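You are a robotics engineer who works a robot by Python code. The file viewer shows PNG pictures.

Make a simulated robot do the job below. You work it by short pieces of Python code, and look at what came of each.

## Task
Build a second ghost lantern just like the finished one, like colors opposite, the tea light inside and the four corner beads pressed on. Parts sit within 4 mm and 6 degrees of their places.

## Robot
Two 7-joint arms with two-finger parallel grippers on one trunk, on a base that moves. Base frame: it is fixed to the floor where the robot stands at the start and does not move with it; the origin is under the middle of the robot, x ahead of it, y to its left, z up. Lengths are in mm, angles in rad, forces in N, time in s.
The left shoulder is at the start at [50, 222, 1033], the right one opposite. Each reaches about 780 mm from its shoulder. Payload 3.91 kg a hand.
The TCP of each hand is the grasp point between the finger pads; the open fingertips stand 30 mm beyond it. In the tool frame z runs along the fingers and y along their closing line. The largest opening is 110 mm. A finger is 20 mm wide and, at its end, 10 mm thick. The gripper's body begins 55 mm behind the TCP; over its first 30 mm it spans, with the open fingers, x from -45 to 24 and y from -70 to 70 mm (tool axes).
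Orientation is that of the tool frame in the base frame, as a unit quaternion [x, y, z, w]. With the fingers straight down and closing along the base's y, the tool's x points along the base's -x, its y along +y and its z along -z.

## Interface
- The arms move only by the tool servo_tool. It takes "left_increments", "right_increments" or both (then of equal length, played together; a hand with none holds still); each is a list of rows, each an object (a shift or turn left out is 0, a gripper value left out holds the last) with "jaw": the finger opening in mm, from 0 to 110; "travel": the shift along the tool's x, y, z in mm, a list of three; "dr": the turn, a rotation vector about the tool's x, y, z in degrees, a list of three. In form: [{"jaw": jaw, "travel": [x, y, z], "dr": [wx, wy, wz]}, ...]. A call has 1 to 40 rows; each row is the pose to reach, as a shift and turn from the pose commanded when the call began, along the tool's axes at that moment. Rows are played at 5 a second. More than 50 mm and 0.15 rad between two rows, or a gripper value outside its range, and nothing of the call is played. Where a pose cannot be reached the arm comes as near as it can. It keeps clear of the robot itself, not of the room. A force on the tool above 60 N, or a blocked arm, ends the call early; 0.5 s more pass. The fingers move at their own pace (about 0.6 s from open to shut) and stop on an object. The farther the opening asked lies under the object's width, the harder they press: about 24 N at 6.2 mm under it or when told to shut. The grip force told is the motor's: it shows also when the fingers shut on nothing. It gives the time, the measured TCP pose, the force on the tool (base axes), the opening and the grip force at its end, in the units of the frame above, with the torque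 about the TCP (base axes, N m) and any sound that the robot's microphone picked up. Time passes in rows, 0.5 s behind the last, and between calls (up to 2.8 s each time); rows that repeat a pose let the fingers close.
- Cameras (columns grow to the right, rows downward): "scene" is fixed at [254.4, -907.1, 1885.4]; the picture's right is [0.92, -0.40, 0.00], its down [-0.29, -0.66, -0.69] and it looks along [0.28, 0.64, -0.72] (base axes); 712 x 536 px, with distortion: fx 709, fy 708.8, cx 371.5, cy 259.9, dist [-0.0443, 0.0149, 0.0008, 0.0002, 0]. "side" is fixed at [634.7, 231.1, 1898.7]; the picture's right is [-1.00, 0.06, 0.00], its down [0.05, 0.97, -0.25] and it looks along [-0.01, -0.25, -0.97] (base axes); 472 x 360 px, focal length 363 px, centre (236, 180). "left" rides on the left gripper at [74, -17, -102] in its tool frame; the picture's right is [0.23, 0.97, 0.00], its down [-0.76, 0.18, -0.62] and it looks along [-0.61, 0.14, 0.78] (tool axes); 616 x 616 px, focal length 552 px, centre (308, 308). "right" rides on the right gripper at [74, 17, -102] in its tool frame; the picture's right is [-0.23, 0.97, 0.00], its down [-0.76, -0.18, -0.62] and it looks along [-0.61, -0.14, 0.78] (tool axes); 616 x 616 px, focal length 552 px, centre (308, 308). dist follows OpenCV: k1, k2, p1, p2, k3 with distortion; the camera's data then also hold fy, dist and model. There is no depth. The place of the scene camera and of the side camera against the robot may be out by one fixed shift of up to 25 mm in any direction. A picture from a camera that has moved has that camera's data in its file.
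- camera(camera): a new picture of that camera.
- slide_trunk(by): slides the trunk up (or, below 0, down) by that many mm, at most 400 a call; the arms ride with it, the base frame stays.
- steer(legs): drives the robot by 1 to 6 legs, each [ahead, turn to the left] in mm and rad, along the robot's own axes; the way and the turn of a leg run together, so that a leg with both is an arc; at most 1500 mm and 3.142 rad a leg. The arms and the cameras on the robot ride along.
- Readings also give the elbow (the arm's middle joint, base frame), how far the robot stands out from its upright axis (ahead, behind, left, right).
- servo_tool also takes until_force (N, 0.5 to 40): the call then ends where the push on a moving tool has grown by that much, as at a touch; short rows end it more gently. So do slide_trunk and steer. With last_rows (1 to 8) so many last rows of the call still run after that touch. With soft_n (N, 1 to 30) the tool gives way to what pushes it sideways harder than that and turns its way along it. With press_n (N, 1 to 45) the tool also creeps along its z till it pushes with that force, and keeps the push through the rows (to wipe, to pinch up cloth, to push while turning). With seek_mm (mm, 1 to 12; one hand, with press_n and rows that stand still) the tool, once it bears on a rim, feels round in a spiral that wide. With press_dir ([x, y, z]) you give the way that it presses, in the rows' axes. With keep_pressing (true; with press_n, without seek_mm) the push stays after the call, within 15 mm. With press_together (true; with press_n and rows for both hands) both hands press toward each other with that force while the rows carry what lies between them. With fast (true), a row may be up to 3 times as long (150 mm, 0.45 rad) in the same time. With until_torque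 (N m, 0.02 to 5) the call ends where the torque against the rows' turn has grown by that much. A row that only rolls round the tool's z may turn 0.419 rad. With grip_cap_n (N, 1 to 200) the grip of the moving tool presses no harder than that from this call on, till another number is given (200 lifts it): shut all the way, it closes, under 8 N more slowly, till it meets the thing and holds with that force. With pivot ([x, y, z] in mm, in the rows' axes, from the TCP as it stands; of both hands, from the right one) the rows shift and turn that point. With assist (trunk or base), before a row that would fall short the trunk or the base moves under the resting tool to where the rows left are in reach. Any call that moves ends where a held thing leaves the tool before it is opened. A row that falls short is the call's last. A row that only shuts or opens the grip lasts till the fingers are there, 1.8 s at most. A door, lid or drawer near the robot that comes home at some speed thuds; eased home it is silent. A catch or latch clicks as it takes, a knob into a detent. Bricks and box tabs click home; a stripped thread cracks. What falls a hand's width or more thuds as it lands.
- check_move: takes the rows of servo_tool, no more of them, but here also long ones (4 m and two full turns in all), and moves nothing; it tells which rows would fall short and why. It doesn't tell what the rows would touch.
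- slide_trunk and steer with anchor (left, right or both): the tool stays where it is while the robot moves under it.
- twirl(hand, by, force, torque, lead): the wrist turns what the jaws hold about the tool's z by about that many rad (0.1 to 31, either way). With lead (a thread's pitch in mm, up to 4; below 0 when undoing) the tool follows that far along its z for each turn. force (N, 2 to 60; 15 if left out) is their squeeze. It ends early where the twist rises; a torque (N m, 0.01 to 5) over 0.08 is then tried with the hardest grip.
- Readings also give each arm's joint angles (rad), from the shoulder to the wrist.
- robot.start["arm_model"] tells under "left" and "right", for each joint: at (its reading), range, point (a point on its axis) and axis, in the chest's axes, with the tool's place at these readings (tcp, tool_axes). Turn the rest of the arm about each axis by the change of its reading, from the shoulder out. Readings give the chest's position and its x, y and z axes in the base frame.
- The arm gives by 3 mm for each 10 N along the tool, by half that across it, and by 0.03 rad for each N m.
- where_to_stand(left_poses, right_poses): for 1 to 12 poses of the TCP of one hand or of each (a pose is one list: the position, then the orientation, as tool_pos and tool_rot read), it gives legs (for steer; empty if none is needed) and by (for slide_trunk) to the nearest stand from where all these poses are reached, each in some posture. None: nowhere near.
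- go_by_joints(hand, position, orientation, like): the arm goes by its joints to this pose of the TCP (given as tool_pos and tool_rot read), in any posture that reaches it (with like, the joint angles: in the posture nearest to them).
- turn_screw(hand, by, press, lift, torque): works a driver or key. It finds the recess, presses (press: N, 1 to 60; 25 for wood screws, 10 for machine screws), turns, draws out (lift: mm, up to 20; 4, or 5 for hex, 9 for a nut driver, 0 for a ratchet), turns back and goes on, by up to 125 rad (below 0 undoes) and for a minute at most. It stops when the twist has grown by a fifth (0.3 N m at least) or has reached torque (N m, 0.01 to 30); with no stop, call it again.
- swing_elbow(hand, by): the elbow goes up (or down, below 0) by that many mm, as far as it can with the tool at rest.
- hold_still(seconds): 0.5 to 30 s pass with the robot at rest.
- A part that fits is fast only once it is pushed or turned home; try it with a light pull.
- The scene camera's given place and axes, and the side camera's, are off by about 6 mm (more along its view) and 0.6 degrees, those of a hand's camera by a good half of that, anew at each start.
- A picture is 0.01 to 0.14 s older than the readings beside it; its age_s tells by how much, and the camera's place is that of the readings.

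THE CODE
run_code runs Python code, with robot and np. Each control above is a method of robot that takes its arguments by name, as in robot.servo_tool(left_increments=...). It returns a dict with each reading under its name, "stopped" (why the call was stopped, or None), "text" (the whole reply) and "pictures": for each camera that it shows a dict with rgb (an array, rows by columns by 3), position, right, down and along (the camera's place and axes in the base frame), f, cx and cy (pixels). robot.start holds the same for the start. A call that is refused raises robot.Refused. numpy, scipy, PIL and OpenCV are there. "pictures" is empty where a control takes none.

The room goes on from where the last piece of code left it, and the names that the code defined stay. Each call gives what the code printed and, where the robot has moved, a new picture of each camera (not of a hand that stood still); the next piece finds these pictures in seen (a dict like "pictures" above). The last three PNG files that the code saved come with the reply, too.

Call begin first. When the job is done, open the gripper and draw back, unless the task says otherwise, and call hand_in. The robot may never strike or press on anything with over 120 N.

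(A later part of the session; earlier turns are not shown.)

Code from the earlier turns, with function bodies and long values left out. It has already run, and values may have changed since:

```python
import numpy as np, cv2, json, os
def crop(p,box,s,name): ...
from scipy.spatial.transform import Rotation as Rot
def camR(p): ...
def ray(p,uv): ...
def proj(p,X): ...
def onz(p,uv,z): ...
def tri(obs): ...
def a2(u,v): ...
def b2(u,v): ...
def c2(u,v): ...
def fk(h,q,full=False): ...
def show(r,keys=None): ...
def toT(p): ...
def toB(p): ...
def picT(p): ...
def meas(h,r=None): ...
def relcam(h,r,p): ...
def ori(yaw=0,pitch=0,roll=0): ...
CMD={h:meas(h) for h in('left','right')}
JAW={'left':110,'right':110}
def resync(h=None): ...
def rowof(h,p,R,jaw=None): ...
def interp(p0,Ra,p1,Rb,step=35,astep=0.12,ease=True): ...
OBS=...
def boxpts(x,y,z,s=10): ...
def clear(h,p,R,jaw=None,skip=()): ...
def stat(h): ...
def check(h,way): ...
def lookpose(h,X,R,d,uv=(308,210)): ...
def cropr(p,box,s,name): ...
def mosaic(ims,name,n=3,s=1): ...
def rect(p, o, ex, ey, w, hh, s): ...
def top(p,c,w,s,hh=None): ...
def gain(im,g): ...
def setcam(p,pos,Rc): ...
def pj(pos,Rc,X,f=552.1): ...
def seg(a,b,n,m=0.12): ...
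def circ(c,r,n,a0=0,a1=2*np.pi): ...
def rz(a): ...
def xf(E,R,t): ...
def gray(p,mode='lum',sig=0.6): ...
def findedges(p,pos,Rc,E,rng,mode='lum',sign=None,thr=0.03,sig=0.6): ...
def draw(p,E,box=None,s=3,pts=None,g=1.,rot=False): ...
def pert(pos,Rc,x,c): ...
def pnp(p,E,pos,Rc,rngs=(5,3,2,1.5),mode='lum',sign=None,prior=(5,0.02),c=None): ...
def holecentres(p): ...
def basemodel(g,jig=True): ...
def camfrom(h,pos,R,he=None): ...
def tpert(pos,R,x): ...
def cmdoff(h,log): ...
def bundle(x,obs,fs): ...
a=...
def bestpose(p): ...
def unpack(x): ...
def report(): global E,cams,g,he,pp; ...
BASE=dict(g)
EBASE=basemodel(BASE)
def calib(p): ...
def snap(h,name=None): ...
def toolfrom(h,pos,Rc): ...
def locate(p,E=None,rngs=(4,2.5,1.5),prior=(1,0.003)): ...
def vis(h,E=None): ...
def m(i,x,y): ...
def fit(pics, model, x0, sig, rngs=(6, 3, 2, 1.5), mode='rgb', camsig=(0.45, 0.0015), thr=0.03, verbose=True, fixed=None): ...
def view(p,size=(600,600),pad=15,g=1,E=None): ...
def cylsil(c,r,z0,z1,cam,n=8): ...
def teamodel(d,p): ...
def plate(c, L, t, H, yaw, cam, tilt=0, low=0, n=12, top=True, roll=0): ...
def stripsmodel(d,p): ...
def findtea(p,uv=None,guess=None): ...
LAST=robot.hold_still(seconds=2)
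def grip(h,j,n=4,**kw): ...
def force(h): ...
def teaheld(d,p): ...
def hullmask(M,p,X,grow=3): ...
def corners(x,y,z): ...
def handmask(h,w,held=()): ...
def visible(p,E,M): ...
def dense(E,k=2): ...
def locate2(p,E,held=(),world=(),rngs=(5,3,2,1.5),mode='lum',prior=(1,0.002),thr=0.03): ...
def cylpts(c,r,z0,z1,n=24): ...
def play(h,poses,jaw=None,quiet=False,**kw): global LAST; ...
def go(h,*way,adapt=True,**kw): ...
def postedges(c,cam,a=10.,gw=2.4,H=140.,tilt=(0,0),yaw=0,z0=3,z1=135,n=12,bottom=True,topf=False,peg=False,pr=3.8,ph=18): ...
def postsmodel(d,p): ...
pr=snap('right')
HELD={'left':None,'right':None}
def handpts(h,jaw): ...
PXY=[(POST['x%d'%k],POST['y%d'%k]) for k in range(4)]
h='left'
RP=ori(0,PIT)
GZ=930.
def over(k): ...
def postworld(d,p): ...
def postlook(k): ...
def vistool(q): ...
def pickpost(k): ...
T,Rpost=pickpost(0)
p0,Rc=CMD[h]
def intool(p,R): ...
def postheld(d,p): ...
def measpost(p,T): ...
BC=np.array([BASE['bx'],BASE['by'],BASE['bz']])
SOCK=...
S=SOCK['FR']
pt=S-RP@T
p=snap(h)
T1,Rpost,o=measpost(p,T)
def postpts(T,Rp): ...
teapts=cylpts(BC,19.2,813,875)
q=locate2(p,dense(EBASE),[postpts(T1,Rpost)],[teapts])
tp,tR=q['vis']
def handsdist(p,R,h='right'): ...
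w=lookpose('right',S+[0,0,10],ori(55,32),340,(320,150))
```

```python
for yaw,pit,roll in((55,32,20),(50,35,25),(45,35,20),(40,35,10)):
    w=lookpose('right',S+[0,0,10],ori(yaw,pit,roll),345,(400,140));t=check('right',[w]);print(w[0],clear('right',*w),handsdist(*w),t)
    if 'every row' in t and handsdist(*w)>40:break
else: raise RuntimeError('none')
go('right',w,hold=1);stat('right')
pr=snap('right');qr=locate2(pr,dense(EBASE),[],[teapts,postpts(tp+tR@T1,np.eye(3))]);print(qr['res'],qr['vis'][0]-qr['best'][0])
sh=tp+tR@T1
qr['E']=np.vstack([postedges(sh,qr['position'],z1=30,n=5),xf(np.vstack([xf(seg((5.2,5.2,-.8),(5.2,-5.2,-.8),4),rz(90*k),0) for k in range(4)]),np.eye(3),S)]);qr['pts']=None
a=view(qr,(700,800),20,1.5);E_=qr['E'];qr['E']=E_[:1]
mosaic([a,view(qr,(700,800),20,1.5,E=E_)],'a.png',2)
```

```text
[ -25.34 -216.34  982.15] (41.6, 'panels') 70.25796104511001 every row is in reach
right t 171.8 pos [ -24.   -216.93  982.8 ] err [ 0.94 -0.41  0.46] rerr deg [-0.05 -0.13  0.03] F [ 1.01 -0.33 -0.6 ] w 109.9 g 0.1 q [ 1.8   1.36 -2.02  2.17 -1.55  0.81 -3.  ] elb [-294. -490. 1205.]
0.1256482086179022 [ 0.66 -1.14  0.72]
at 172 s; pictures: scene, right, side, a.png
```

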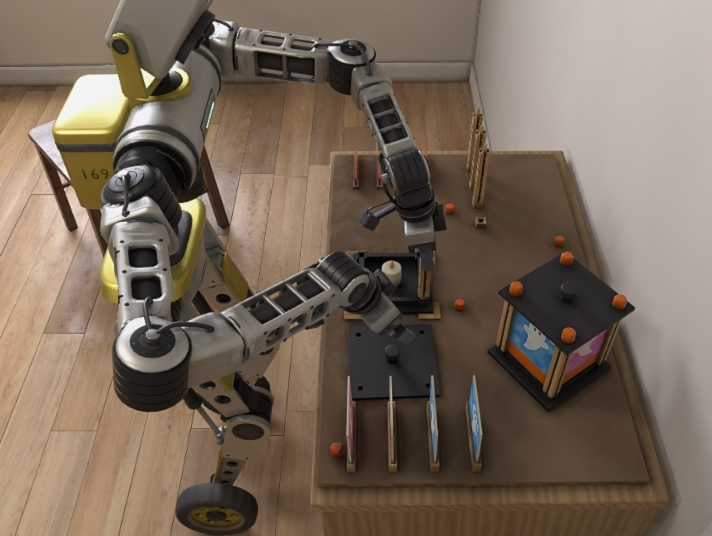

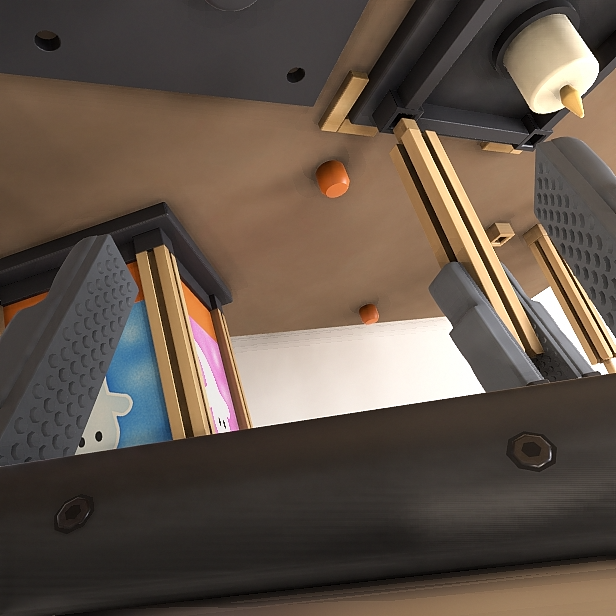

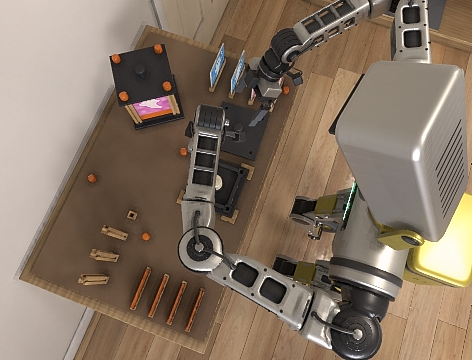

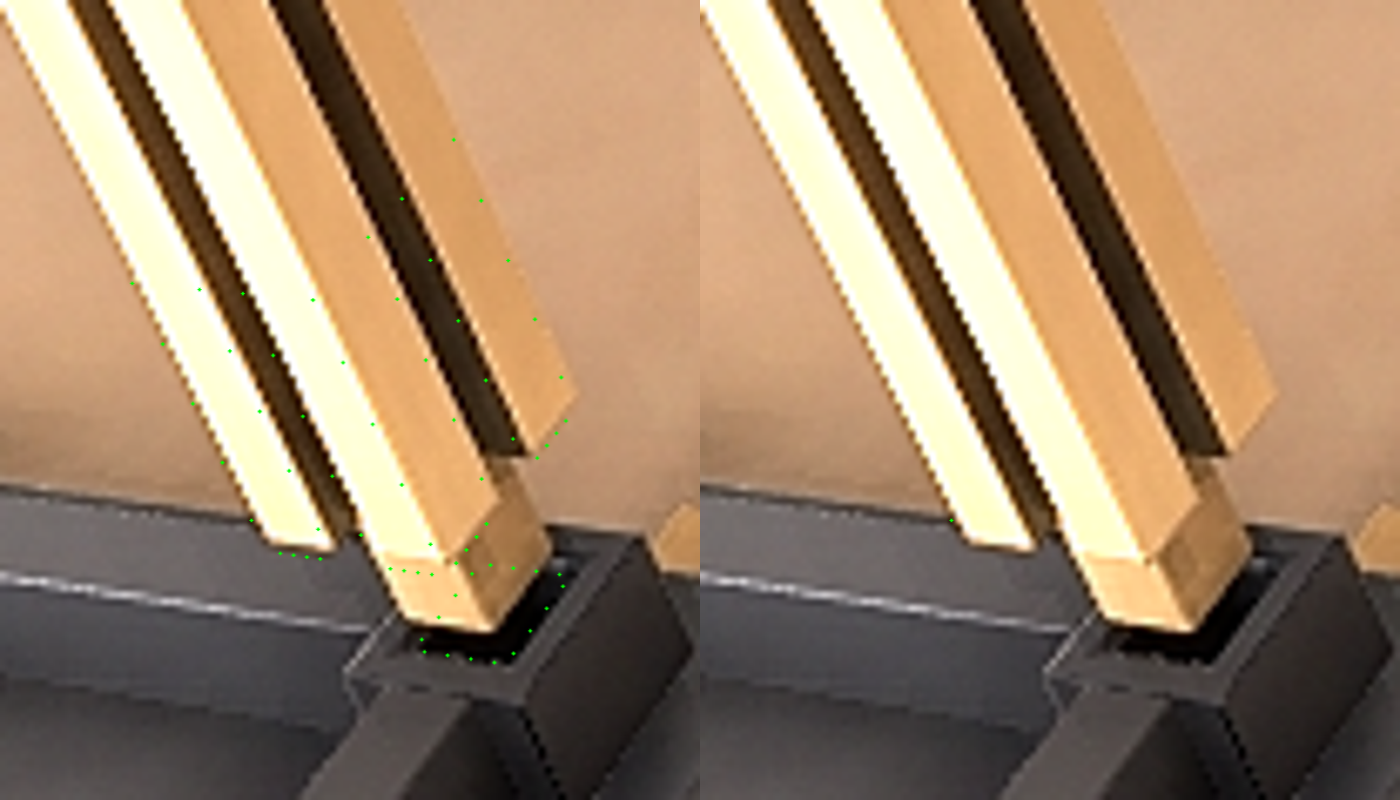

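```python
DOWN=np.array([0,0,-1.])
def press(h,n,rows=10,**kw):
    r=play(h,[CMD[h]]*rows,press_n=n,press_dir=[float(v) for v in DOWN@CMD[h][1]],**kw);return r
def postvis(world=()):
    p=snap(h);q=locate2(p,dense(EBASE),[postpts(T1,Rpost)],[teapts]+list(world));tp,tR=q['vis']
    return tp+tR@T1,q
def alignpost(S,world=(),bias=(0.3,0,0),tol=0.5):
    for it in range(7):
        sh,q=postvis(world);e=S-sh-bias;print('e',e,round(q['res'],2),len(q['E']),'rd',q['best'][0]-q['vis'][0])
        if np.abs(e[:2]).max()<tol:break
        play(h,[(CMD[h][0]+np.r_[0.8*e[:2],0],CMD[h][1])]*2)
    return q
alignpost(S)
r=press(h,6,12);stat(h);sh,q=postvis();print(sh-S)
pr=snap('right');mosaic([draw(pr,None,(340,60,470,190),6,None,1.5,True)],'a.png',1)
```

```text
e [ -0.29  -0.81 -14.93] 0.11 174 rd [-0.28  0.92  0.03]
e [ -0.27  -0.81 -15.09] 0.13 175 rd [-0.31  0.68 -0.05]
e [ -0.33  -0.81 -15.04] 0.11 174 rd [-0.31  0.66  0.07]
e [  1.46  -0.67 -15.83] 0.11 172 rd [ 0.56 -1.16 -0.34]
e [ -0.72   0.48 -15.88] 0.09 167 rd [-0.55 -0.33  0.22]
e [  0.3   -0.14 -15.67] 0.11 171 rd [ 0.22 -0.12 -0.67]
left t 177.3 pos [ 58.43 -63.1  944.1 ] err [0. 0. 0.] rerr deg [ 0.24 -0.01 -0.04] F [0.93 1.38 4.5 ] w 19.7 g 24.2 q [ 1.47 -0.07 -1.67  1.23 -1.84  1.4  -1.81] elb [ -74.  207. 1163.]
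[-0.23  0.14 -0.44]
at 177 s; pictures: scene, left, side, a.png
```

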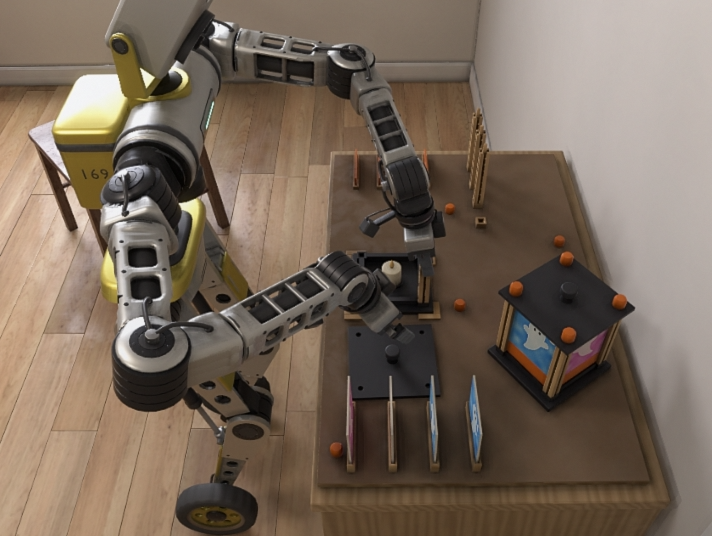

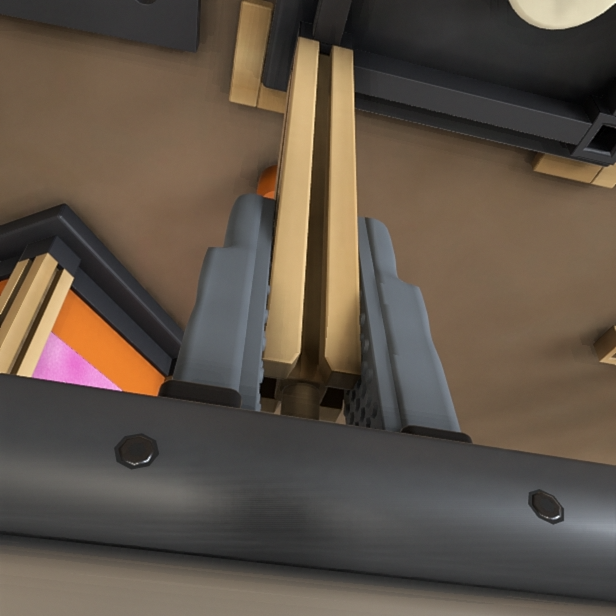

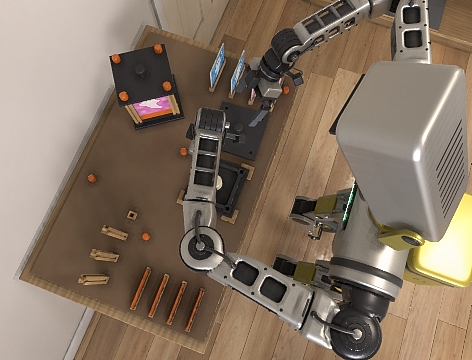

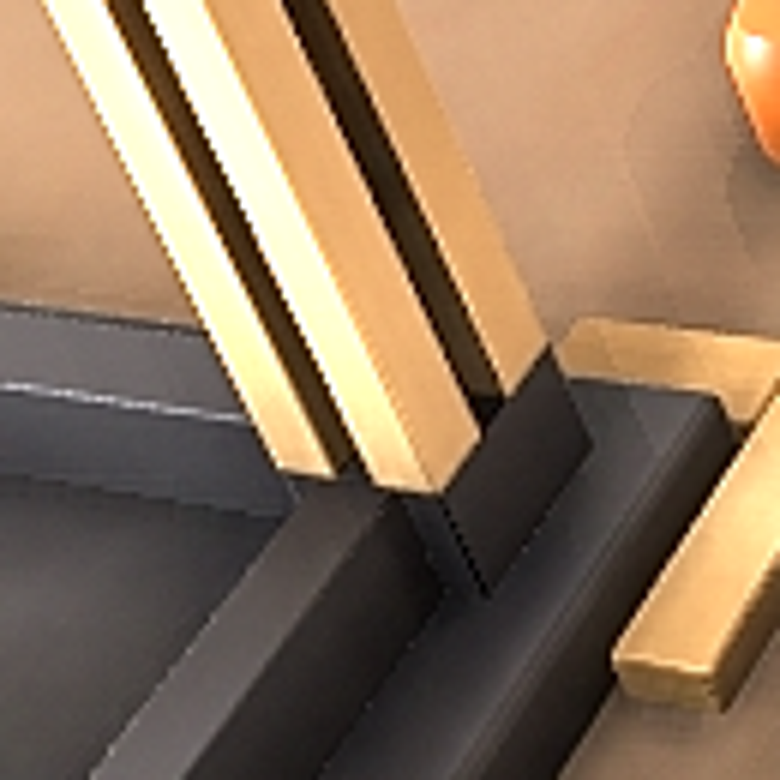

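```python
def release_post(name):
    r=press(h,15,6);stat(h);sh,q=postvis();print('pressed',sh-SOCK[name])
    r=press(h,2,10);stat(h)
    grip(h,38,3);HELD[h]=None
    p0,Rc=CMD[h];go(h,(p0+[-8,0,95],RP),margin=None,step=22)
    OBS['post'+name]=(tuple(SOCK[name][:2]),(10,10),967.5,0);OBS['peg'+name]=(tuple(SOCK[name][:2]),(4,4),985.5,0)
release_post('FR')
pr=snap('right');mosaic([draw(pr,None,(250,0,616,420),2.4,None,1.3,True)],'a.png',1)
```

```text
left t 178.7 pos [ 58.23 -63.4  944.  ] err [0. 0. 0.] rerr deg [ 0.28 -0.23 -0.04] F [-0.12  1.8  14.8 ] w 19.7 g 24.0 q [ 1.47 -0.07 -1.67  1.23 -1.84  1.4  -1.81] elb [ -79.  206. 1163.]
pressed [-0.24 -0.05 -0.43]
left t 180.9 pos [ 58.29 -63.27 944.1 ] err [0. 0. 0.] rerr deg [ 0.15 -0.14 -0.05] F [-1.1   0.29  3.4 ] w 19.7 g 24.0 q [ 1.47 -0.06 -1.67  1.23 -1.84  1.4  -1.81] elb [ -77.  206. 1164.]
grip 37.6 0.1 F [-0.03  0.39  0.7 ]
at 184 s; pictures: scene, left, side, a.png
```

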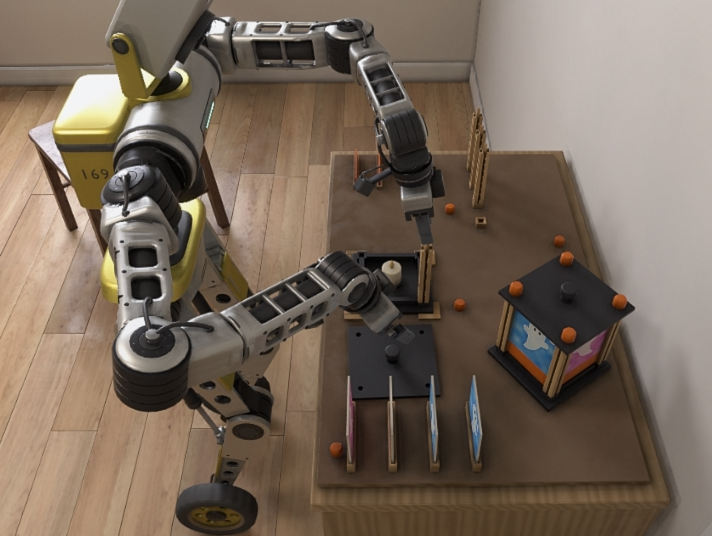

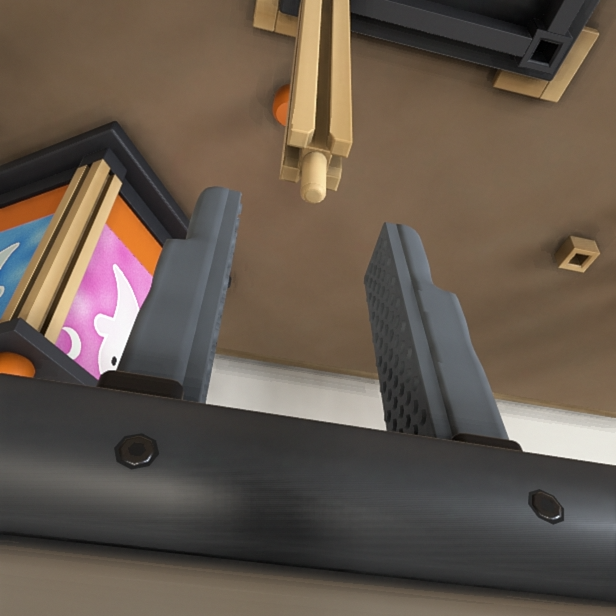

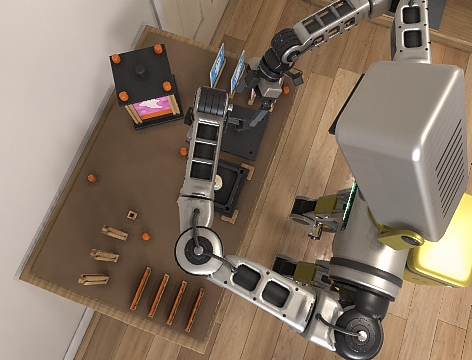

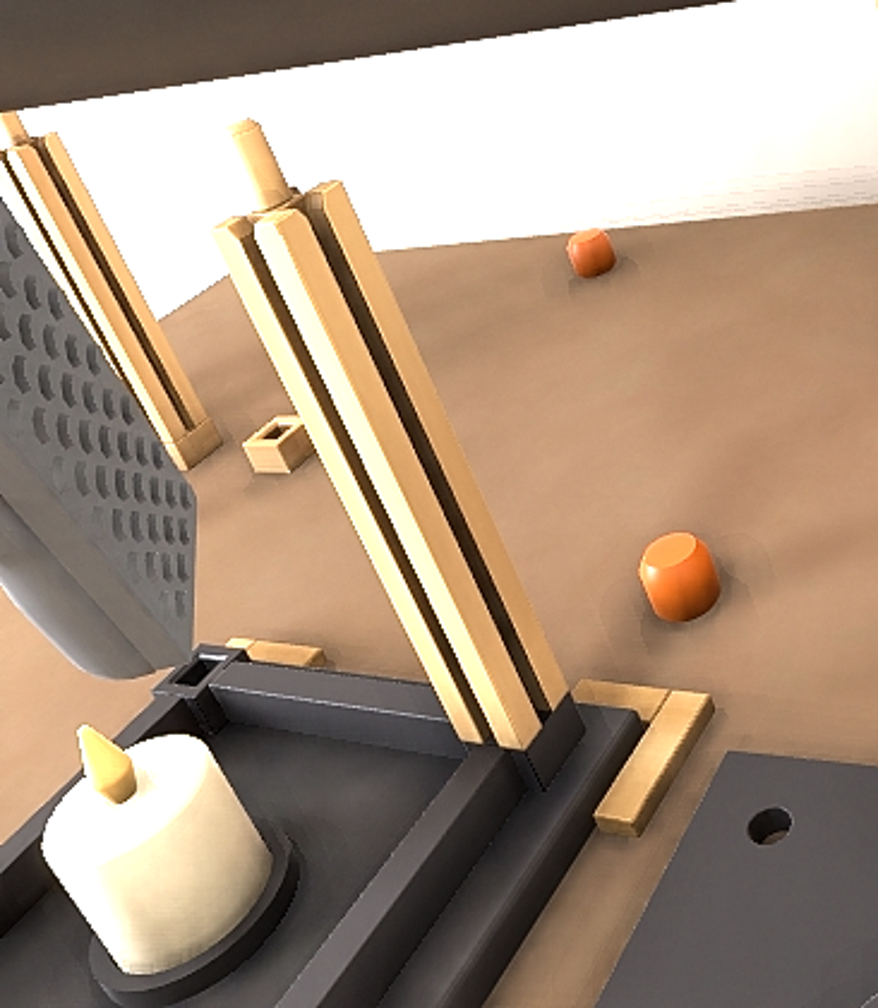

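```python
go('right',((-40,-240,1040),None),((-70,-320,1080),ori(-20,0)))
PLACED=['FR']
def worldposts():return [postpts(SOCK[n],np.eye(3)) for n in PLACED]
def fetchpost(k,name,via):
    global T,T1,Rpost,S
    d,q=over(k)
    if np.hypot(d['x']-PXY[k][0],d['y']-PXY[k][1])>2.5:raise RuntimeError('post not where expected')
    T,Rpost=pickpost(k)
    if not 18.5<LAST[h+'_width']<21:raise RuntimeError('bad grip')
    p0,Rc=CMD[h];r=play(h,interp(p0,Rc,p0+[0,0,30],Rc,5),until_force=12)
    if r['stopped']:raise RuntimeError('lift stopped')
    HELD[h]=boxpts((-10,10),(-10,10),(-14,158),8)@RP+T
    S=SOCK[name];pt=S-RP@T
    go(h,((PXY[k][0]-25,PXY[k][1]-15,1005),RP),*[(v,RP) for v in via],(pt+[0,0,62],RP),margin=6,step=30)
    go(h,(pt+[0,0,18],RP),margin=1,step=15,hold=1)
    p=snap(h);T1,Rpost,o=measpost(p,T);print(T,T1)
    if np.linalg.norm(T-T1)>2:raise RuntimeError('post moved in the hand')
    q=alignpost(S,worldposts());return q,o
def seatpost(name):
    r=press(h,6,12);stat(h);sh,q=postvis(worldposts());print('seat',sh-S)
    if sh[2]-S[2]>1.2:raise RuntimeError('not seated')
    release_post(name);PLACED.append(name)
q,o=fetchpost(1,'FL',[])
mosaic([draw(q,q['E'],(0,0,616,400),2,q['pts'],1.3)],'a.png',1)
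seatpost('FL')
```

```text
Traceback (most recent call last):
  File "code38", line 2, in <module>
    go('right',((-40,-240,1040),None),((-70,-320,1080),ori(-20,0)))
    ~~^^^^^^^^^^^^^^^^^^^^^^^^^^^^^^^^^^^^^^^^^^^^^^^^^^^^^^^^^^^^^
  File "code29", line 16, in go
    r=_go(h,*way,**kw)
  File "code7", line 78, in go
    if 'every row is in reach' not in t:raise RuntimeError(t)
                                        ^^^^^^^^^^^^^^^^^^^^^
RuntimeError: right hand would fall short: row 2 (row 2: joint 7 at its end (1 is at the shoulder); short by 21.0 mm and 0.017 rad; another posture of the arm reaches the last pose; with assist the robot looks for a place from which the rows are in reach)
at 184 s; pictures: scene, side
```

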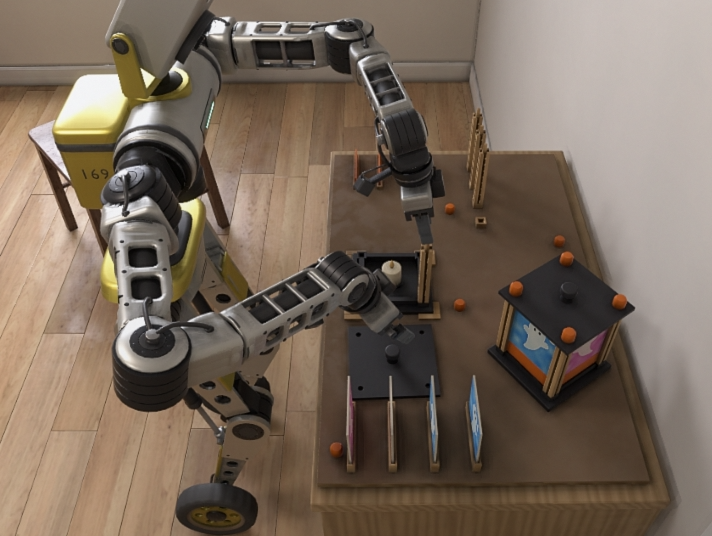

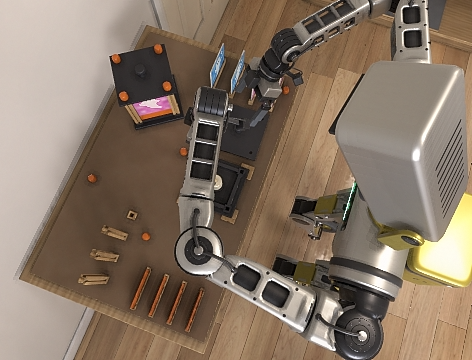

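```python
go('right',((-70,-320,1080),ori(-30,0)))
PLACED=['FR']
def worldposts():return [postpts(SOCK[n],np.eye(3)) for n in PLACED]
def fetchpost(k,name,via):
    global T,T1,Rpost,S
    d,q=over(k)
    if np.hypot(d['x']-PXY[k][0],d['y']-PXY[k][1])>2.5:raise RuntimeError('post not where expected')
    T,Rpost=pickpost(k)
    if not 18.5<LAST[h+'_width']<21:raise RuntimeError('bad grip')
    p0,Rc=CMD[h];r=play(h,interp(p0,Rc,p0+[0,0,30],Rc,5),until_force=12)
    if r['stopped']:raise RuntimeError('lift stopped')
    HELD[h]=boxpts((-10,10),(-10,10),(-14,158),8)@RP+T
    S=SOCK[name];pt=S-RP@T
    go(h,((PXY[k][0]-25,PXY[k][1]-15,1005),RP),*[(v,RP) for v in via],(pt+[0,0,62],RP),margin=6,step=30)
    go(h,(pt+[0,0,18],RP),margin=1,step=15,hold=1)
    p=snap(h);T1,Rpost,o=measpost(p,T);print(T,T1)
    if np.linalg.norm(T-T1)>2:raise RuntimeError('post moved in the hand')
    q=alignpost(S,worldposts());return q,o
def seatpost(name):
    r=press(h,6,12);stat(h);sh,q=postvis(worldposts());print('seat',sh-S)
    if sh[2]-S[2]>1.2:raise RuntimeError('not seated')
    release_post(name);PLACED.append(name)
q,o=fetchpost(1,'FL',[])
mosaic([draw(q,q['E'],(0,0,616,400),2,q['pts'],1.3)],'a.png',1)
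seatpost('FL')
```

```text
x=198.29(0.54) y=236.90(0.48) z0=816.36(0.46) tx=-0.04(0.07) ty=-0.06(0.10) yaw=-0.16(0.16) | 0.32/0.94
x=198.73(0.53) y=236.57(0.47) z0=815.59(0.47) tx=-0.02(0.07) ty=0.01(0.10) yaw=0.11(0.18) | 0.33/0.96
e [0.04 0.09] [198.69 236.48 930.34]
shoulder in tool [ 23.92  -0.27 112.23]
grip 19.9 23.9 F [-0.05  0.03 -0.04]
x=-0.55(0.13) y=0.09(0.10) z=-114.20(0.27) tx=0.06(0.05) ty=0.21(0.11) yaw=0.10(0.25) | 0.32/0.91
[ 23.92  -0.27 112.23] [ 24.28   0.09 111.59]
e [  0.74  -1.38 -17.18] 0.05 69 rd [-0.99 -0.28  1.18]
e [ -0.11  -0.13 -17.52] 0.07 66 rd [-0.57 -0.28  0.88]
left t 200.9 pos [ 59.86  56.6  942.8 ] err [0. 0. 0.] rerr deg [ 0.12 -0.03 -0.05] F [-1.1   0.29  5.8 ] w 19.9 g 24.2 q [ 1.46  0.33 -1.66  1.58 -1.89  1.4  -1.85] elb [ -86.  322. 1165.]
seat [-0.02  0.26 -0.2 ]
left t 202.3 pos [ 59.94  56.41 942.8 ] err [0. 0. 0.] rerr deg [ 0.12 -0.03 -0.05] F [-2.26  1.2  13.8 ] w 19.9 g 24.8 q [ 1.46  0.33 -1.66  1.58 -1.89  1.4  -1.85] elb [ -86.  322. 1165.]
pressed [ 0.14  0.18 -0.42]
left t 204.5 pos [ 59.81  56.46 942.8 ] err [0. 0. 0.] rerr deg [ 0.12 -0.03 -0.05] F [-0.26  0.1   1.3 ] w 19.9 g 23.8 q [ 1.46  0.33 -1.66  1.59 -1.89  1.39 -1.84] elb [ -85.  325. 1163.]
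grip 38.0 0.0 F [ 0.08 -0.17  0.01]
at 207 s; pictures: scene, right, left, side, a.png
```

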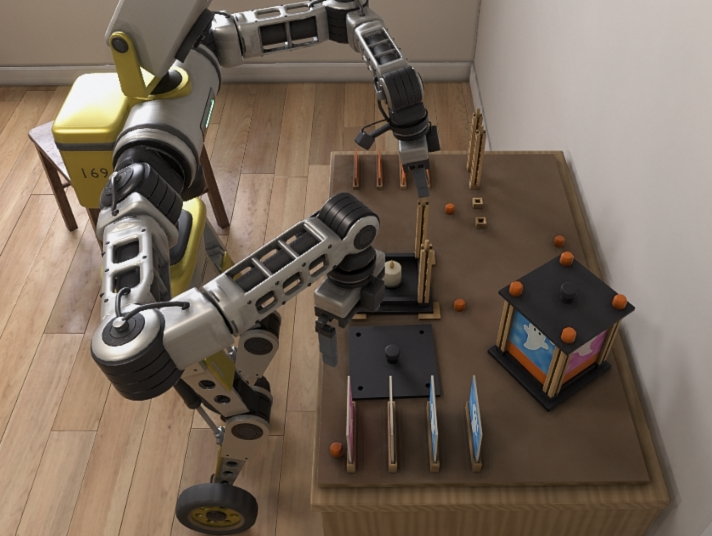

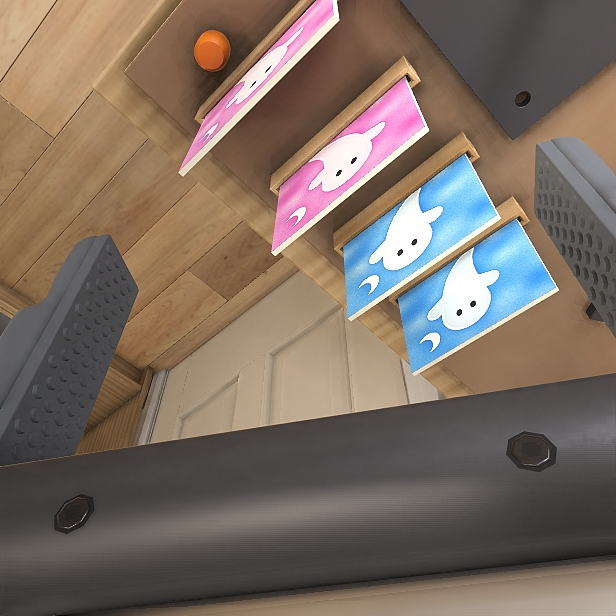

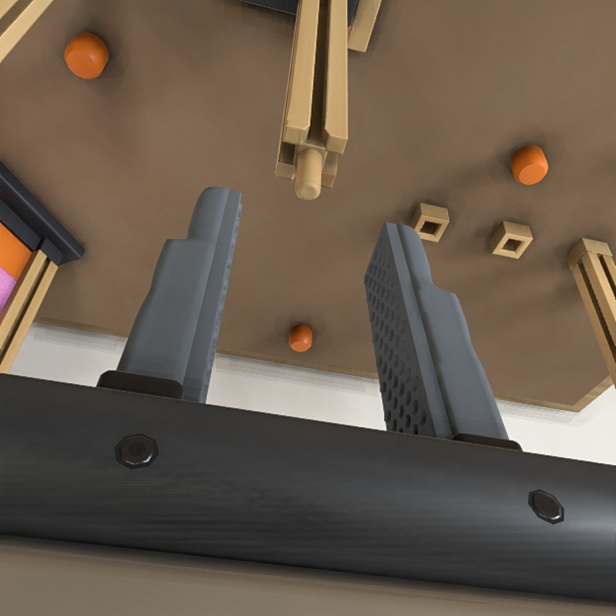

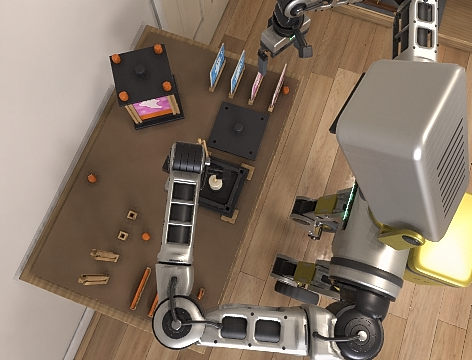

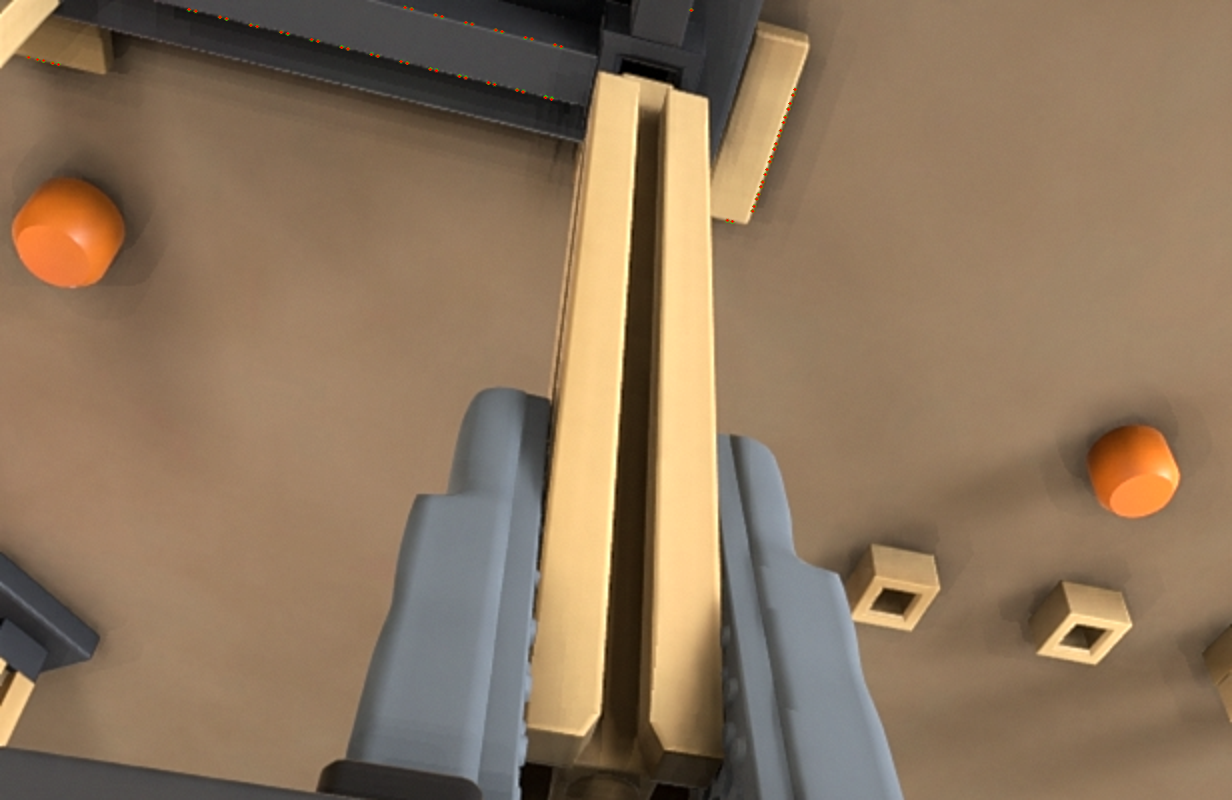

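```python
q,o=fetchpost(2,'NR',[(-40,160,1005),(-70,40,1005)])
mosaic([draw(q,q['E'],(0,0,616,400),2,q['pts'],1.3)],'a.png',1)
seatpost('NR')
```

```text
x=198.81(0.55) y=301.39(0.48) z0=816.18(0.47) tx=-0.02(0.07) ty=-0.03(0.10) yaw=-0.12(0.18) | 0.42/0.99
x=197.76(0.52) y=301.58(0.47) z0=816.00(0.45) tx=-0.00(0.07) ty=-0.01(0.09) yaw=0.07(0.18) | 0.27/0.93
e [ 0.16 -0.44] [197.6  302.02 929.44]
shoulder in tool [ 23.44  -0.27 110.99]
grip 19.8 23.6 F [0.09 0.08 0.25]
x=0.29(0.14) y=0.00(0.10) z=-113.07(0.28) tx=0.07(0.05) ty=0.01(0.12) yaw=0.09(0.25) | 0.33/0.89
[ 23.44  -0.27 110.99] [ 23.23   0.   110.66]
e [  0.32  -0.22 -17.94] 0.11 194 rd [-0.41 -0.17 -0.6 ]
left t 223.6 pos [-61.31 -63.32 940.4 ] err [0. 0. 0.] rerr deg [-0.02 -0.09 -0.14] F [-0.46  0.56  4.6 ] w 19.8 g 23.6 q [ 1.43 -0.01 -1.68  1.71 -1.93  1.52 -1.4 ] elb [ -76.  222. 1157.]
seat [-0.57  0.31  1.31]
Traceback (most recent call last):
  File "code40", line 4, in <module>
    seatpost('NR')
    ~~~~~~~~^^^^^^
  File "code39", line 22, in seatpost
    if sh[2]-S[2]>1.2:raise RuntimeError('not seated')
                      ^^^^^^^^^^^^^^^^^^^^^^^^^^^^^^^^
RuntimeError: not seated
at 224 s; pictures: scene, left, side, a.png
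```

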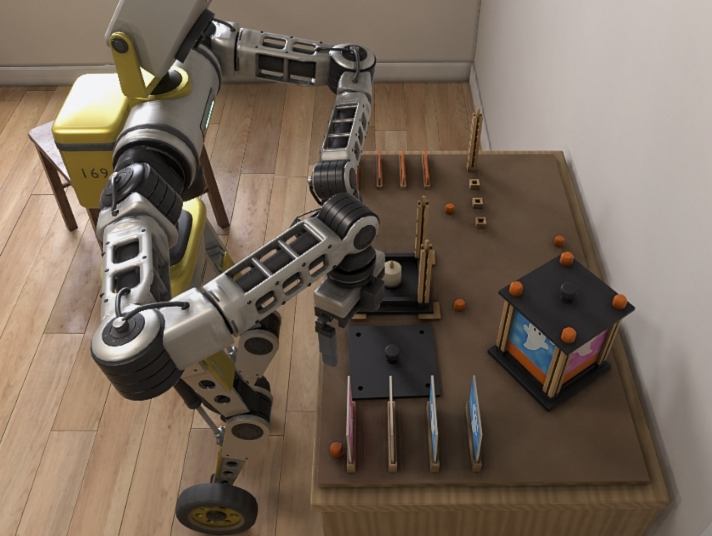

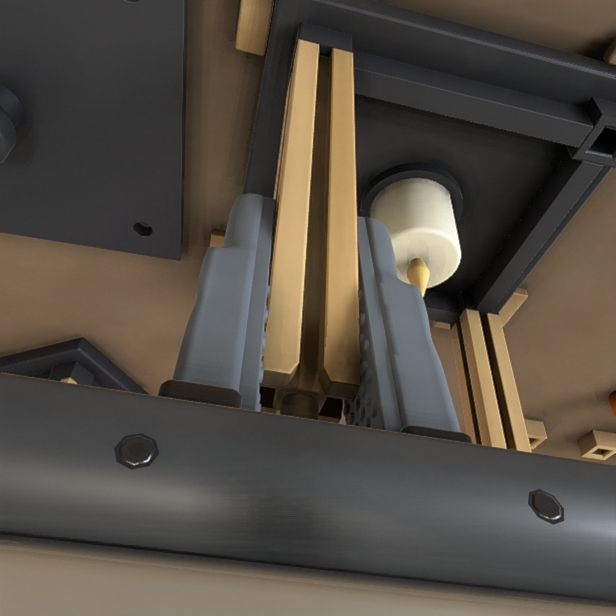

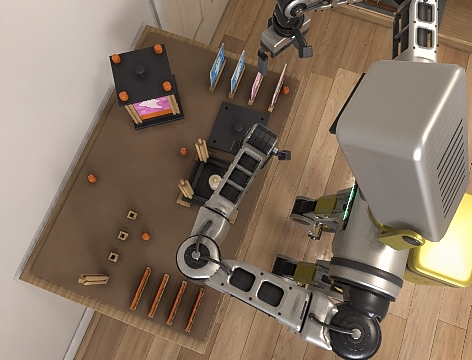

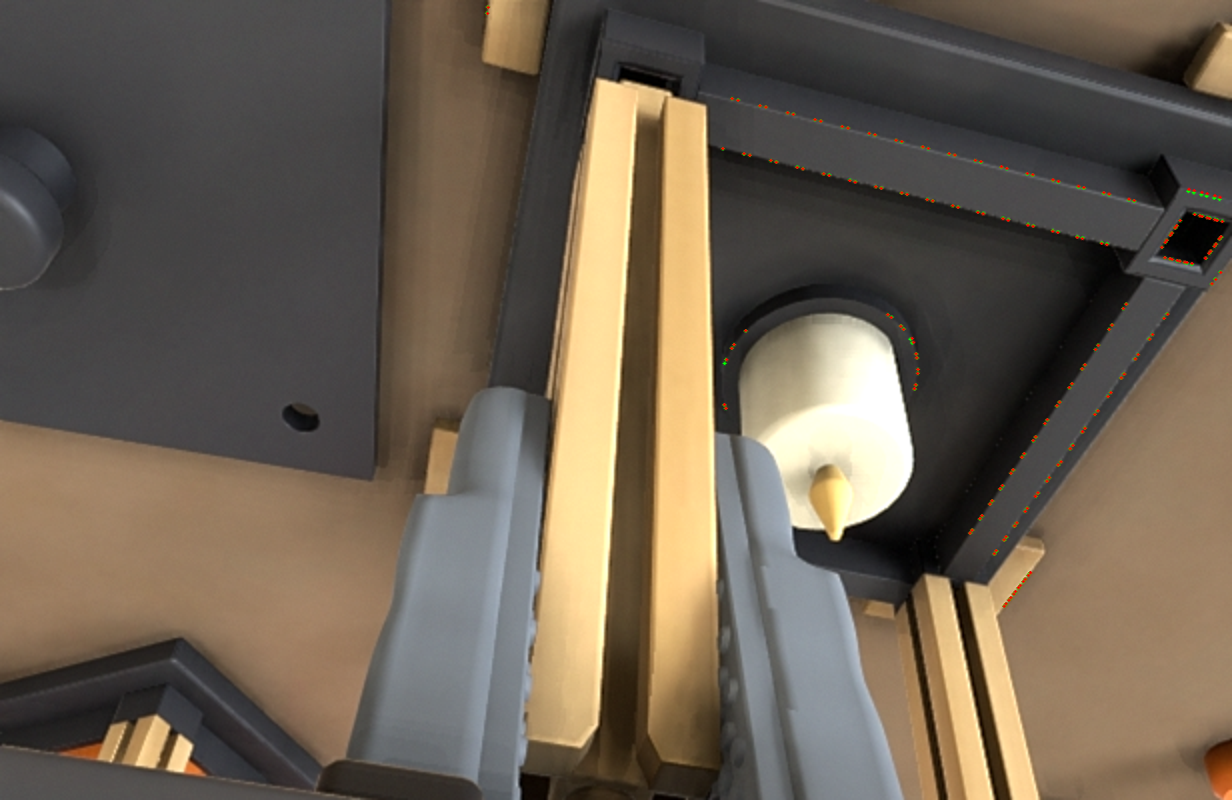

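```python
release_post('NR');PLACED.append('NR')
```

```text
left t 225.0 pos [-61.6  -63.67 940.3 ] err [0. 0. 0.] rerr deg [ 0.   -0.2  -0.14] F [ 0.4   1.59 14.  ] w 19.8 g 24.4 q [ 1.43 -0.01 -1.68  1.71 -1.93  1.52 -1.4 ] elb [ -78.  223. 1156.]
pressed [-0.52  0.12  1.27]
left t 227.2 pos [-61.54 -63.53 940.4 ] err [0. 0. 0.] rerr deg [-0.16  0.   -0.15] F [-0.28  0.64  0.3 ] w 19.8 g 23.9 q [ 1.43 -0.   -1.68  1.71 -1.93  1.52 -1.4 ] elb [ -76.  221. 1154.]
grip 37.5 0.1 F [ 0.01  0.15 -0.04]
at 230 s; pictures: scene, left, side
```

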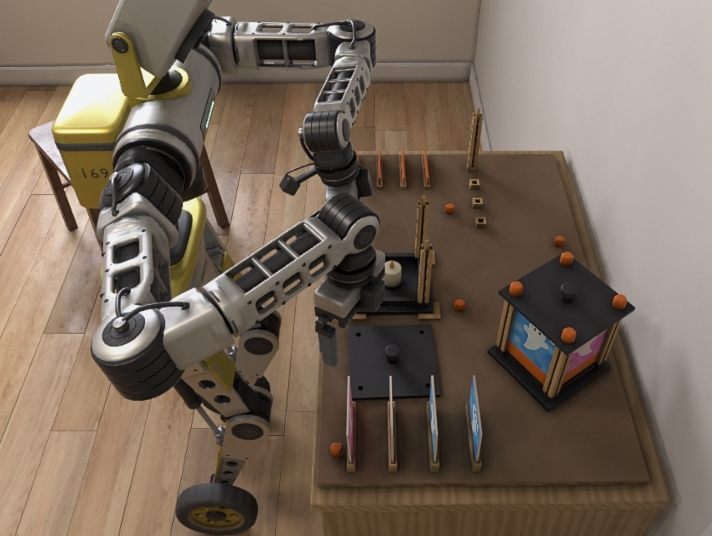

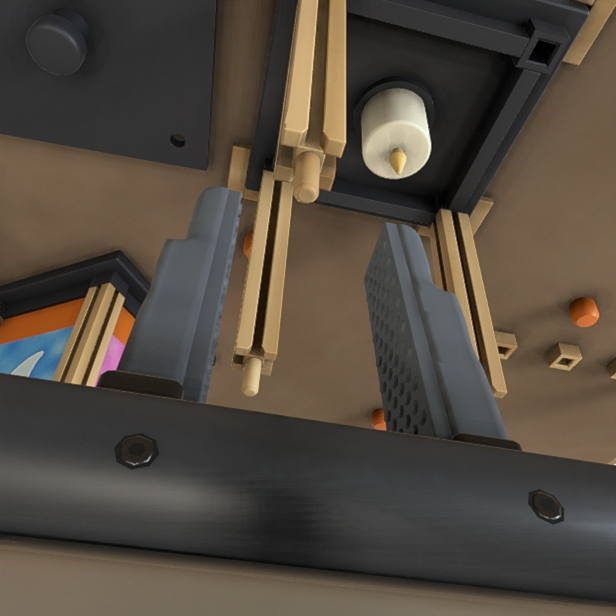

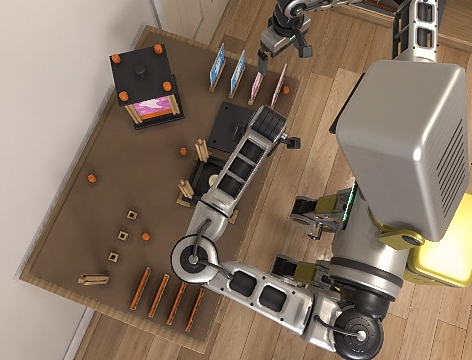

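```python
def seatpost(name):
    r=press(h,6,12);stat(h);sh,q=postvis(worldposts());z2=(meas(h)[0]+RP@T1-S)[2];print('seat',sh-S,z2)
    if (sh[2]-S[2]+z2)/2>1.5:raise RuntimeError('not seated')
    release_post(name);PLACED.append(name)
go(h,((-60,100,1045),RP))
q,o=fetchpost(3,'NL',[(-30,180,1005)])
mosaic([draw(q,q['E'],(0,0,616,400),2,q['pts'],1.3)],'a.png',1)
seatpost('NL')
```

```text
x=198.92(0.54) y=366.91(0.48) z0=815.61(0.46) tx=-0.05(0.07) ty=0.02(0.09) yaw=0.15(0.16) | 0.21/0.94
x=199.83(0.52) y=367.32(0.47) z0=815.38(0.45) tx=-0.04(0.07) ty=0.04(0.09) yaw=0.20(0.16) | 0.19/0.96
e [0.53 0.03] [199.3  367.29 932.11]
shoulder in tool [ 23.65  -0.6  114.3 ]
grip 19.7 24.2 F [ 0.16 -0.17  0.15]
x=0.15(0.13) y=0.09(0.08) z=-116.67(0.28) tx=-0.25(0.05) ty=0.60(0.12) yaw=-0.02(0.24) | 0.14/0.88
[ 23.65  -0.6  114.3 ] [ 24.12   0.09 114.15]
e [  2.1   -0.54 -16.41] 0.12 141 rd [0.99 0.18 0.81]
e [ -0.34   1.17 -17.01] 0.12 135 rd [ 0.74  1.11 -0.32]
e [  0.44  -0.56 -17.05] 0.09 136 rd [0.62 0.77 0.36]
e [ -0.36   0.24 -17.67] 0.13 133 rd [0.39 1.01 0.65]
left t 249.3 pos [-59.97  57.09 942.9 ] err [0. 0. 0.] rerr deg [-0.09  0.11 -0.06] F [-0.13  0.05  7.7 ] w 19.7 g 23.9 q [ 1.37  0.41 -1.63  2.05 -2.    1.55 -1.49] elb [ -96.  348. 1145.]
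seat [ 0.3   0.29 -0.87] -1.3080357286045228
left t 250.7 pos [-60.04  56.73 942.9 ] err [0. 0. 0.] rerr deg [ 0.16 -0.07  0.08] F [-0.58  1.6  13.8 ] w 19.7 g 24.2 q [ 1.37  0.41 -1.63  2.05 -2.01  1.55 -1.49] elb [ -98.  347. 1144.]
pressed [ 0.32  0.13 -0.98]
left t 252.9 pos [-60.08  56.83 942.9 ] err [0. 0. 0.] rerr deg [ 0.05 -0.09  0.07] F [-0.47  0.34  2.9 ] w 19.7 g 24.0 q [ 1.37  0.41 -1.63  2.05 -2.01  1.55 -1.49] elb [ -94.  343. 1141.]
grip 37.7 0.0 F [0.22 0.33 0.83]
at 256 s; pictures: scene, left, side, a.png
```

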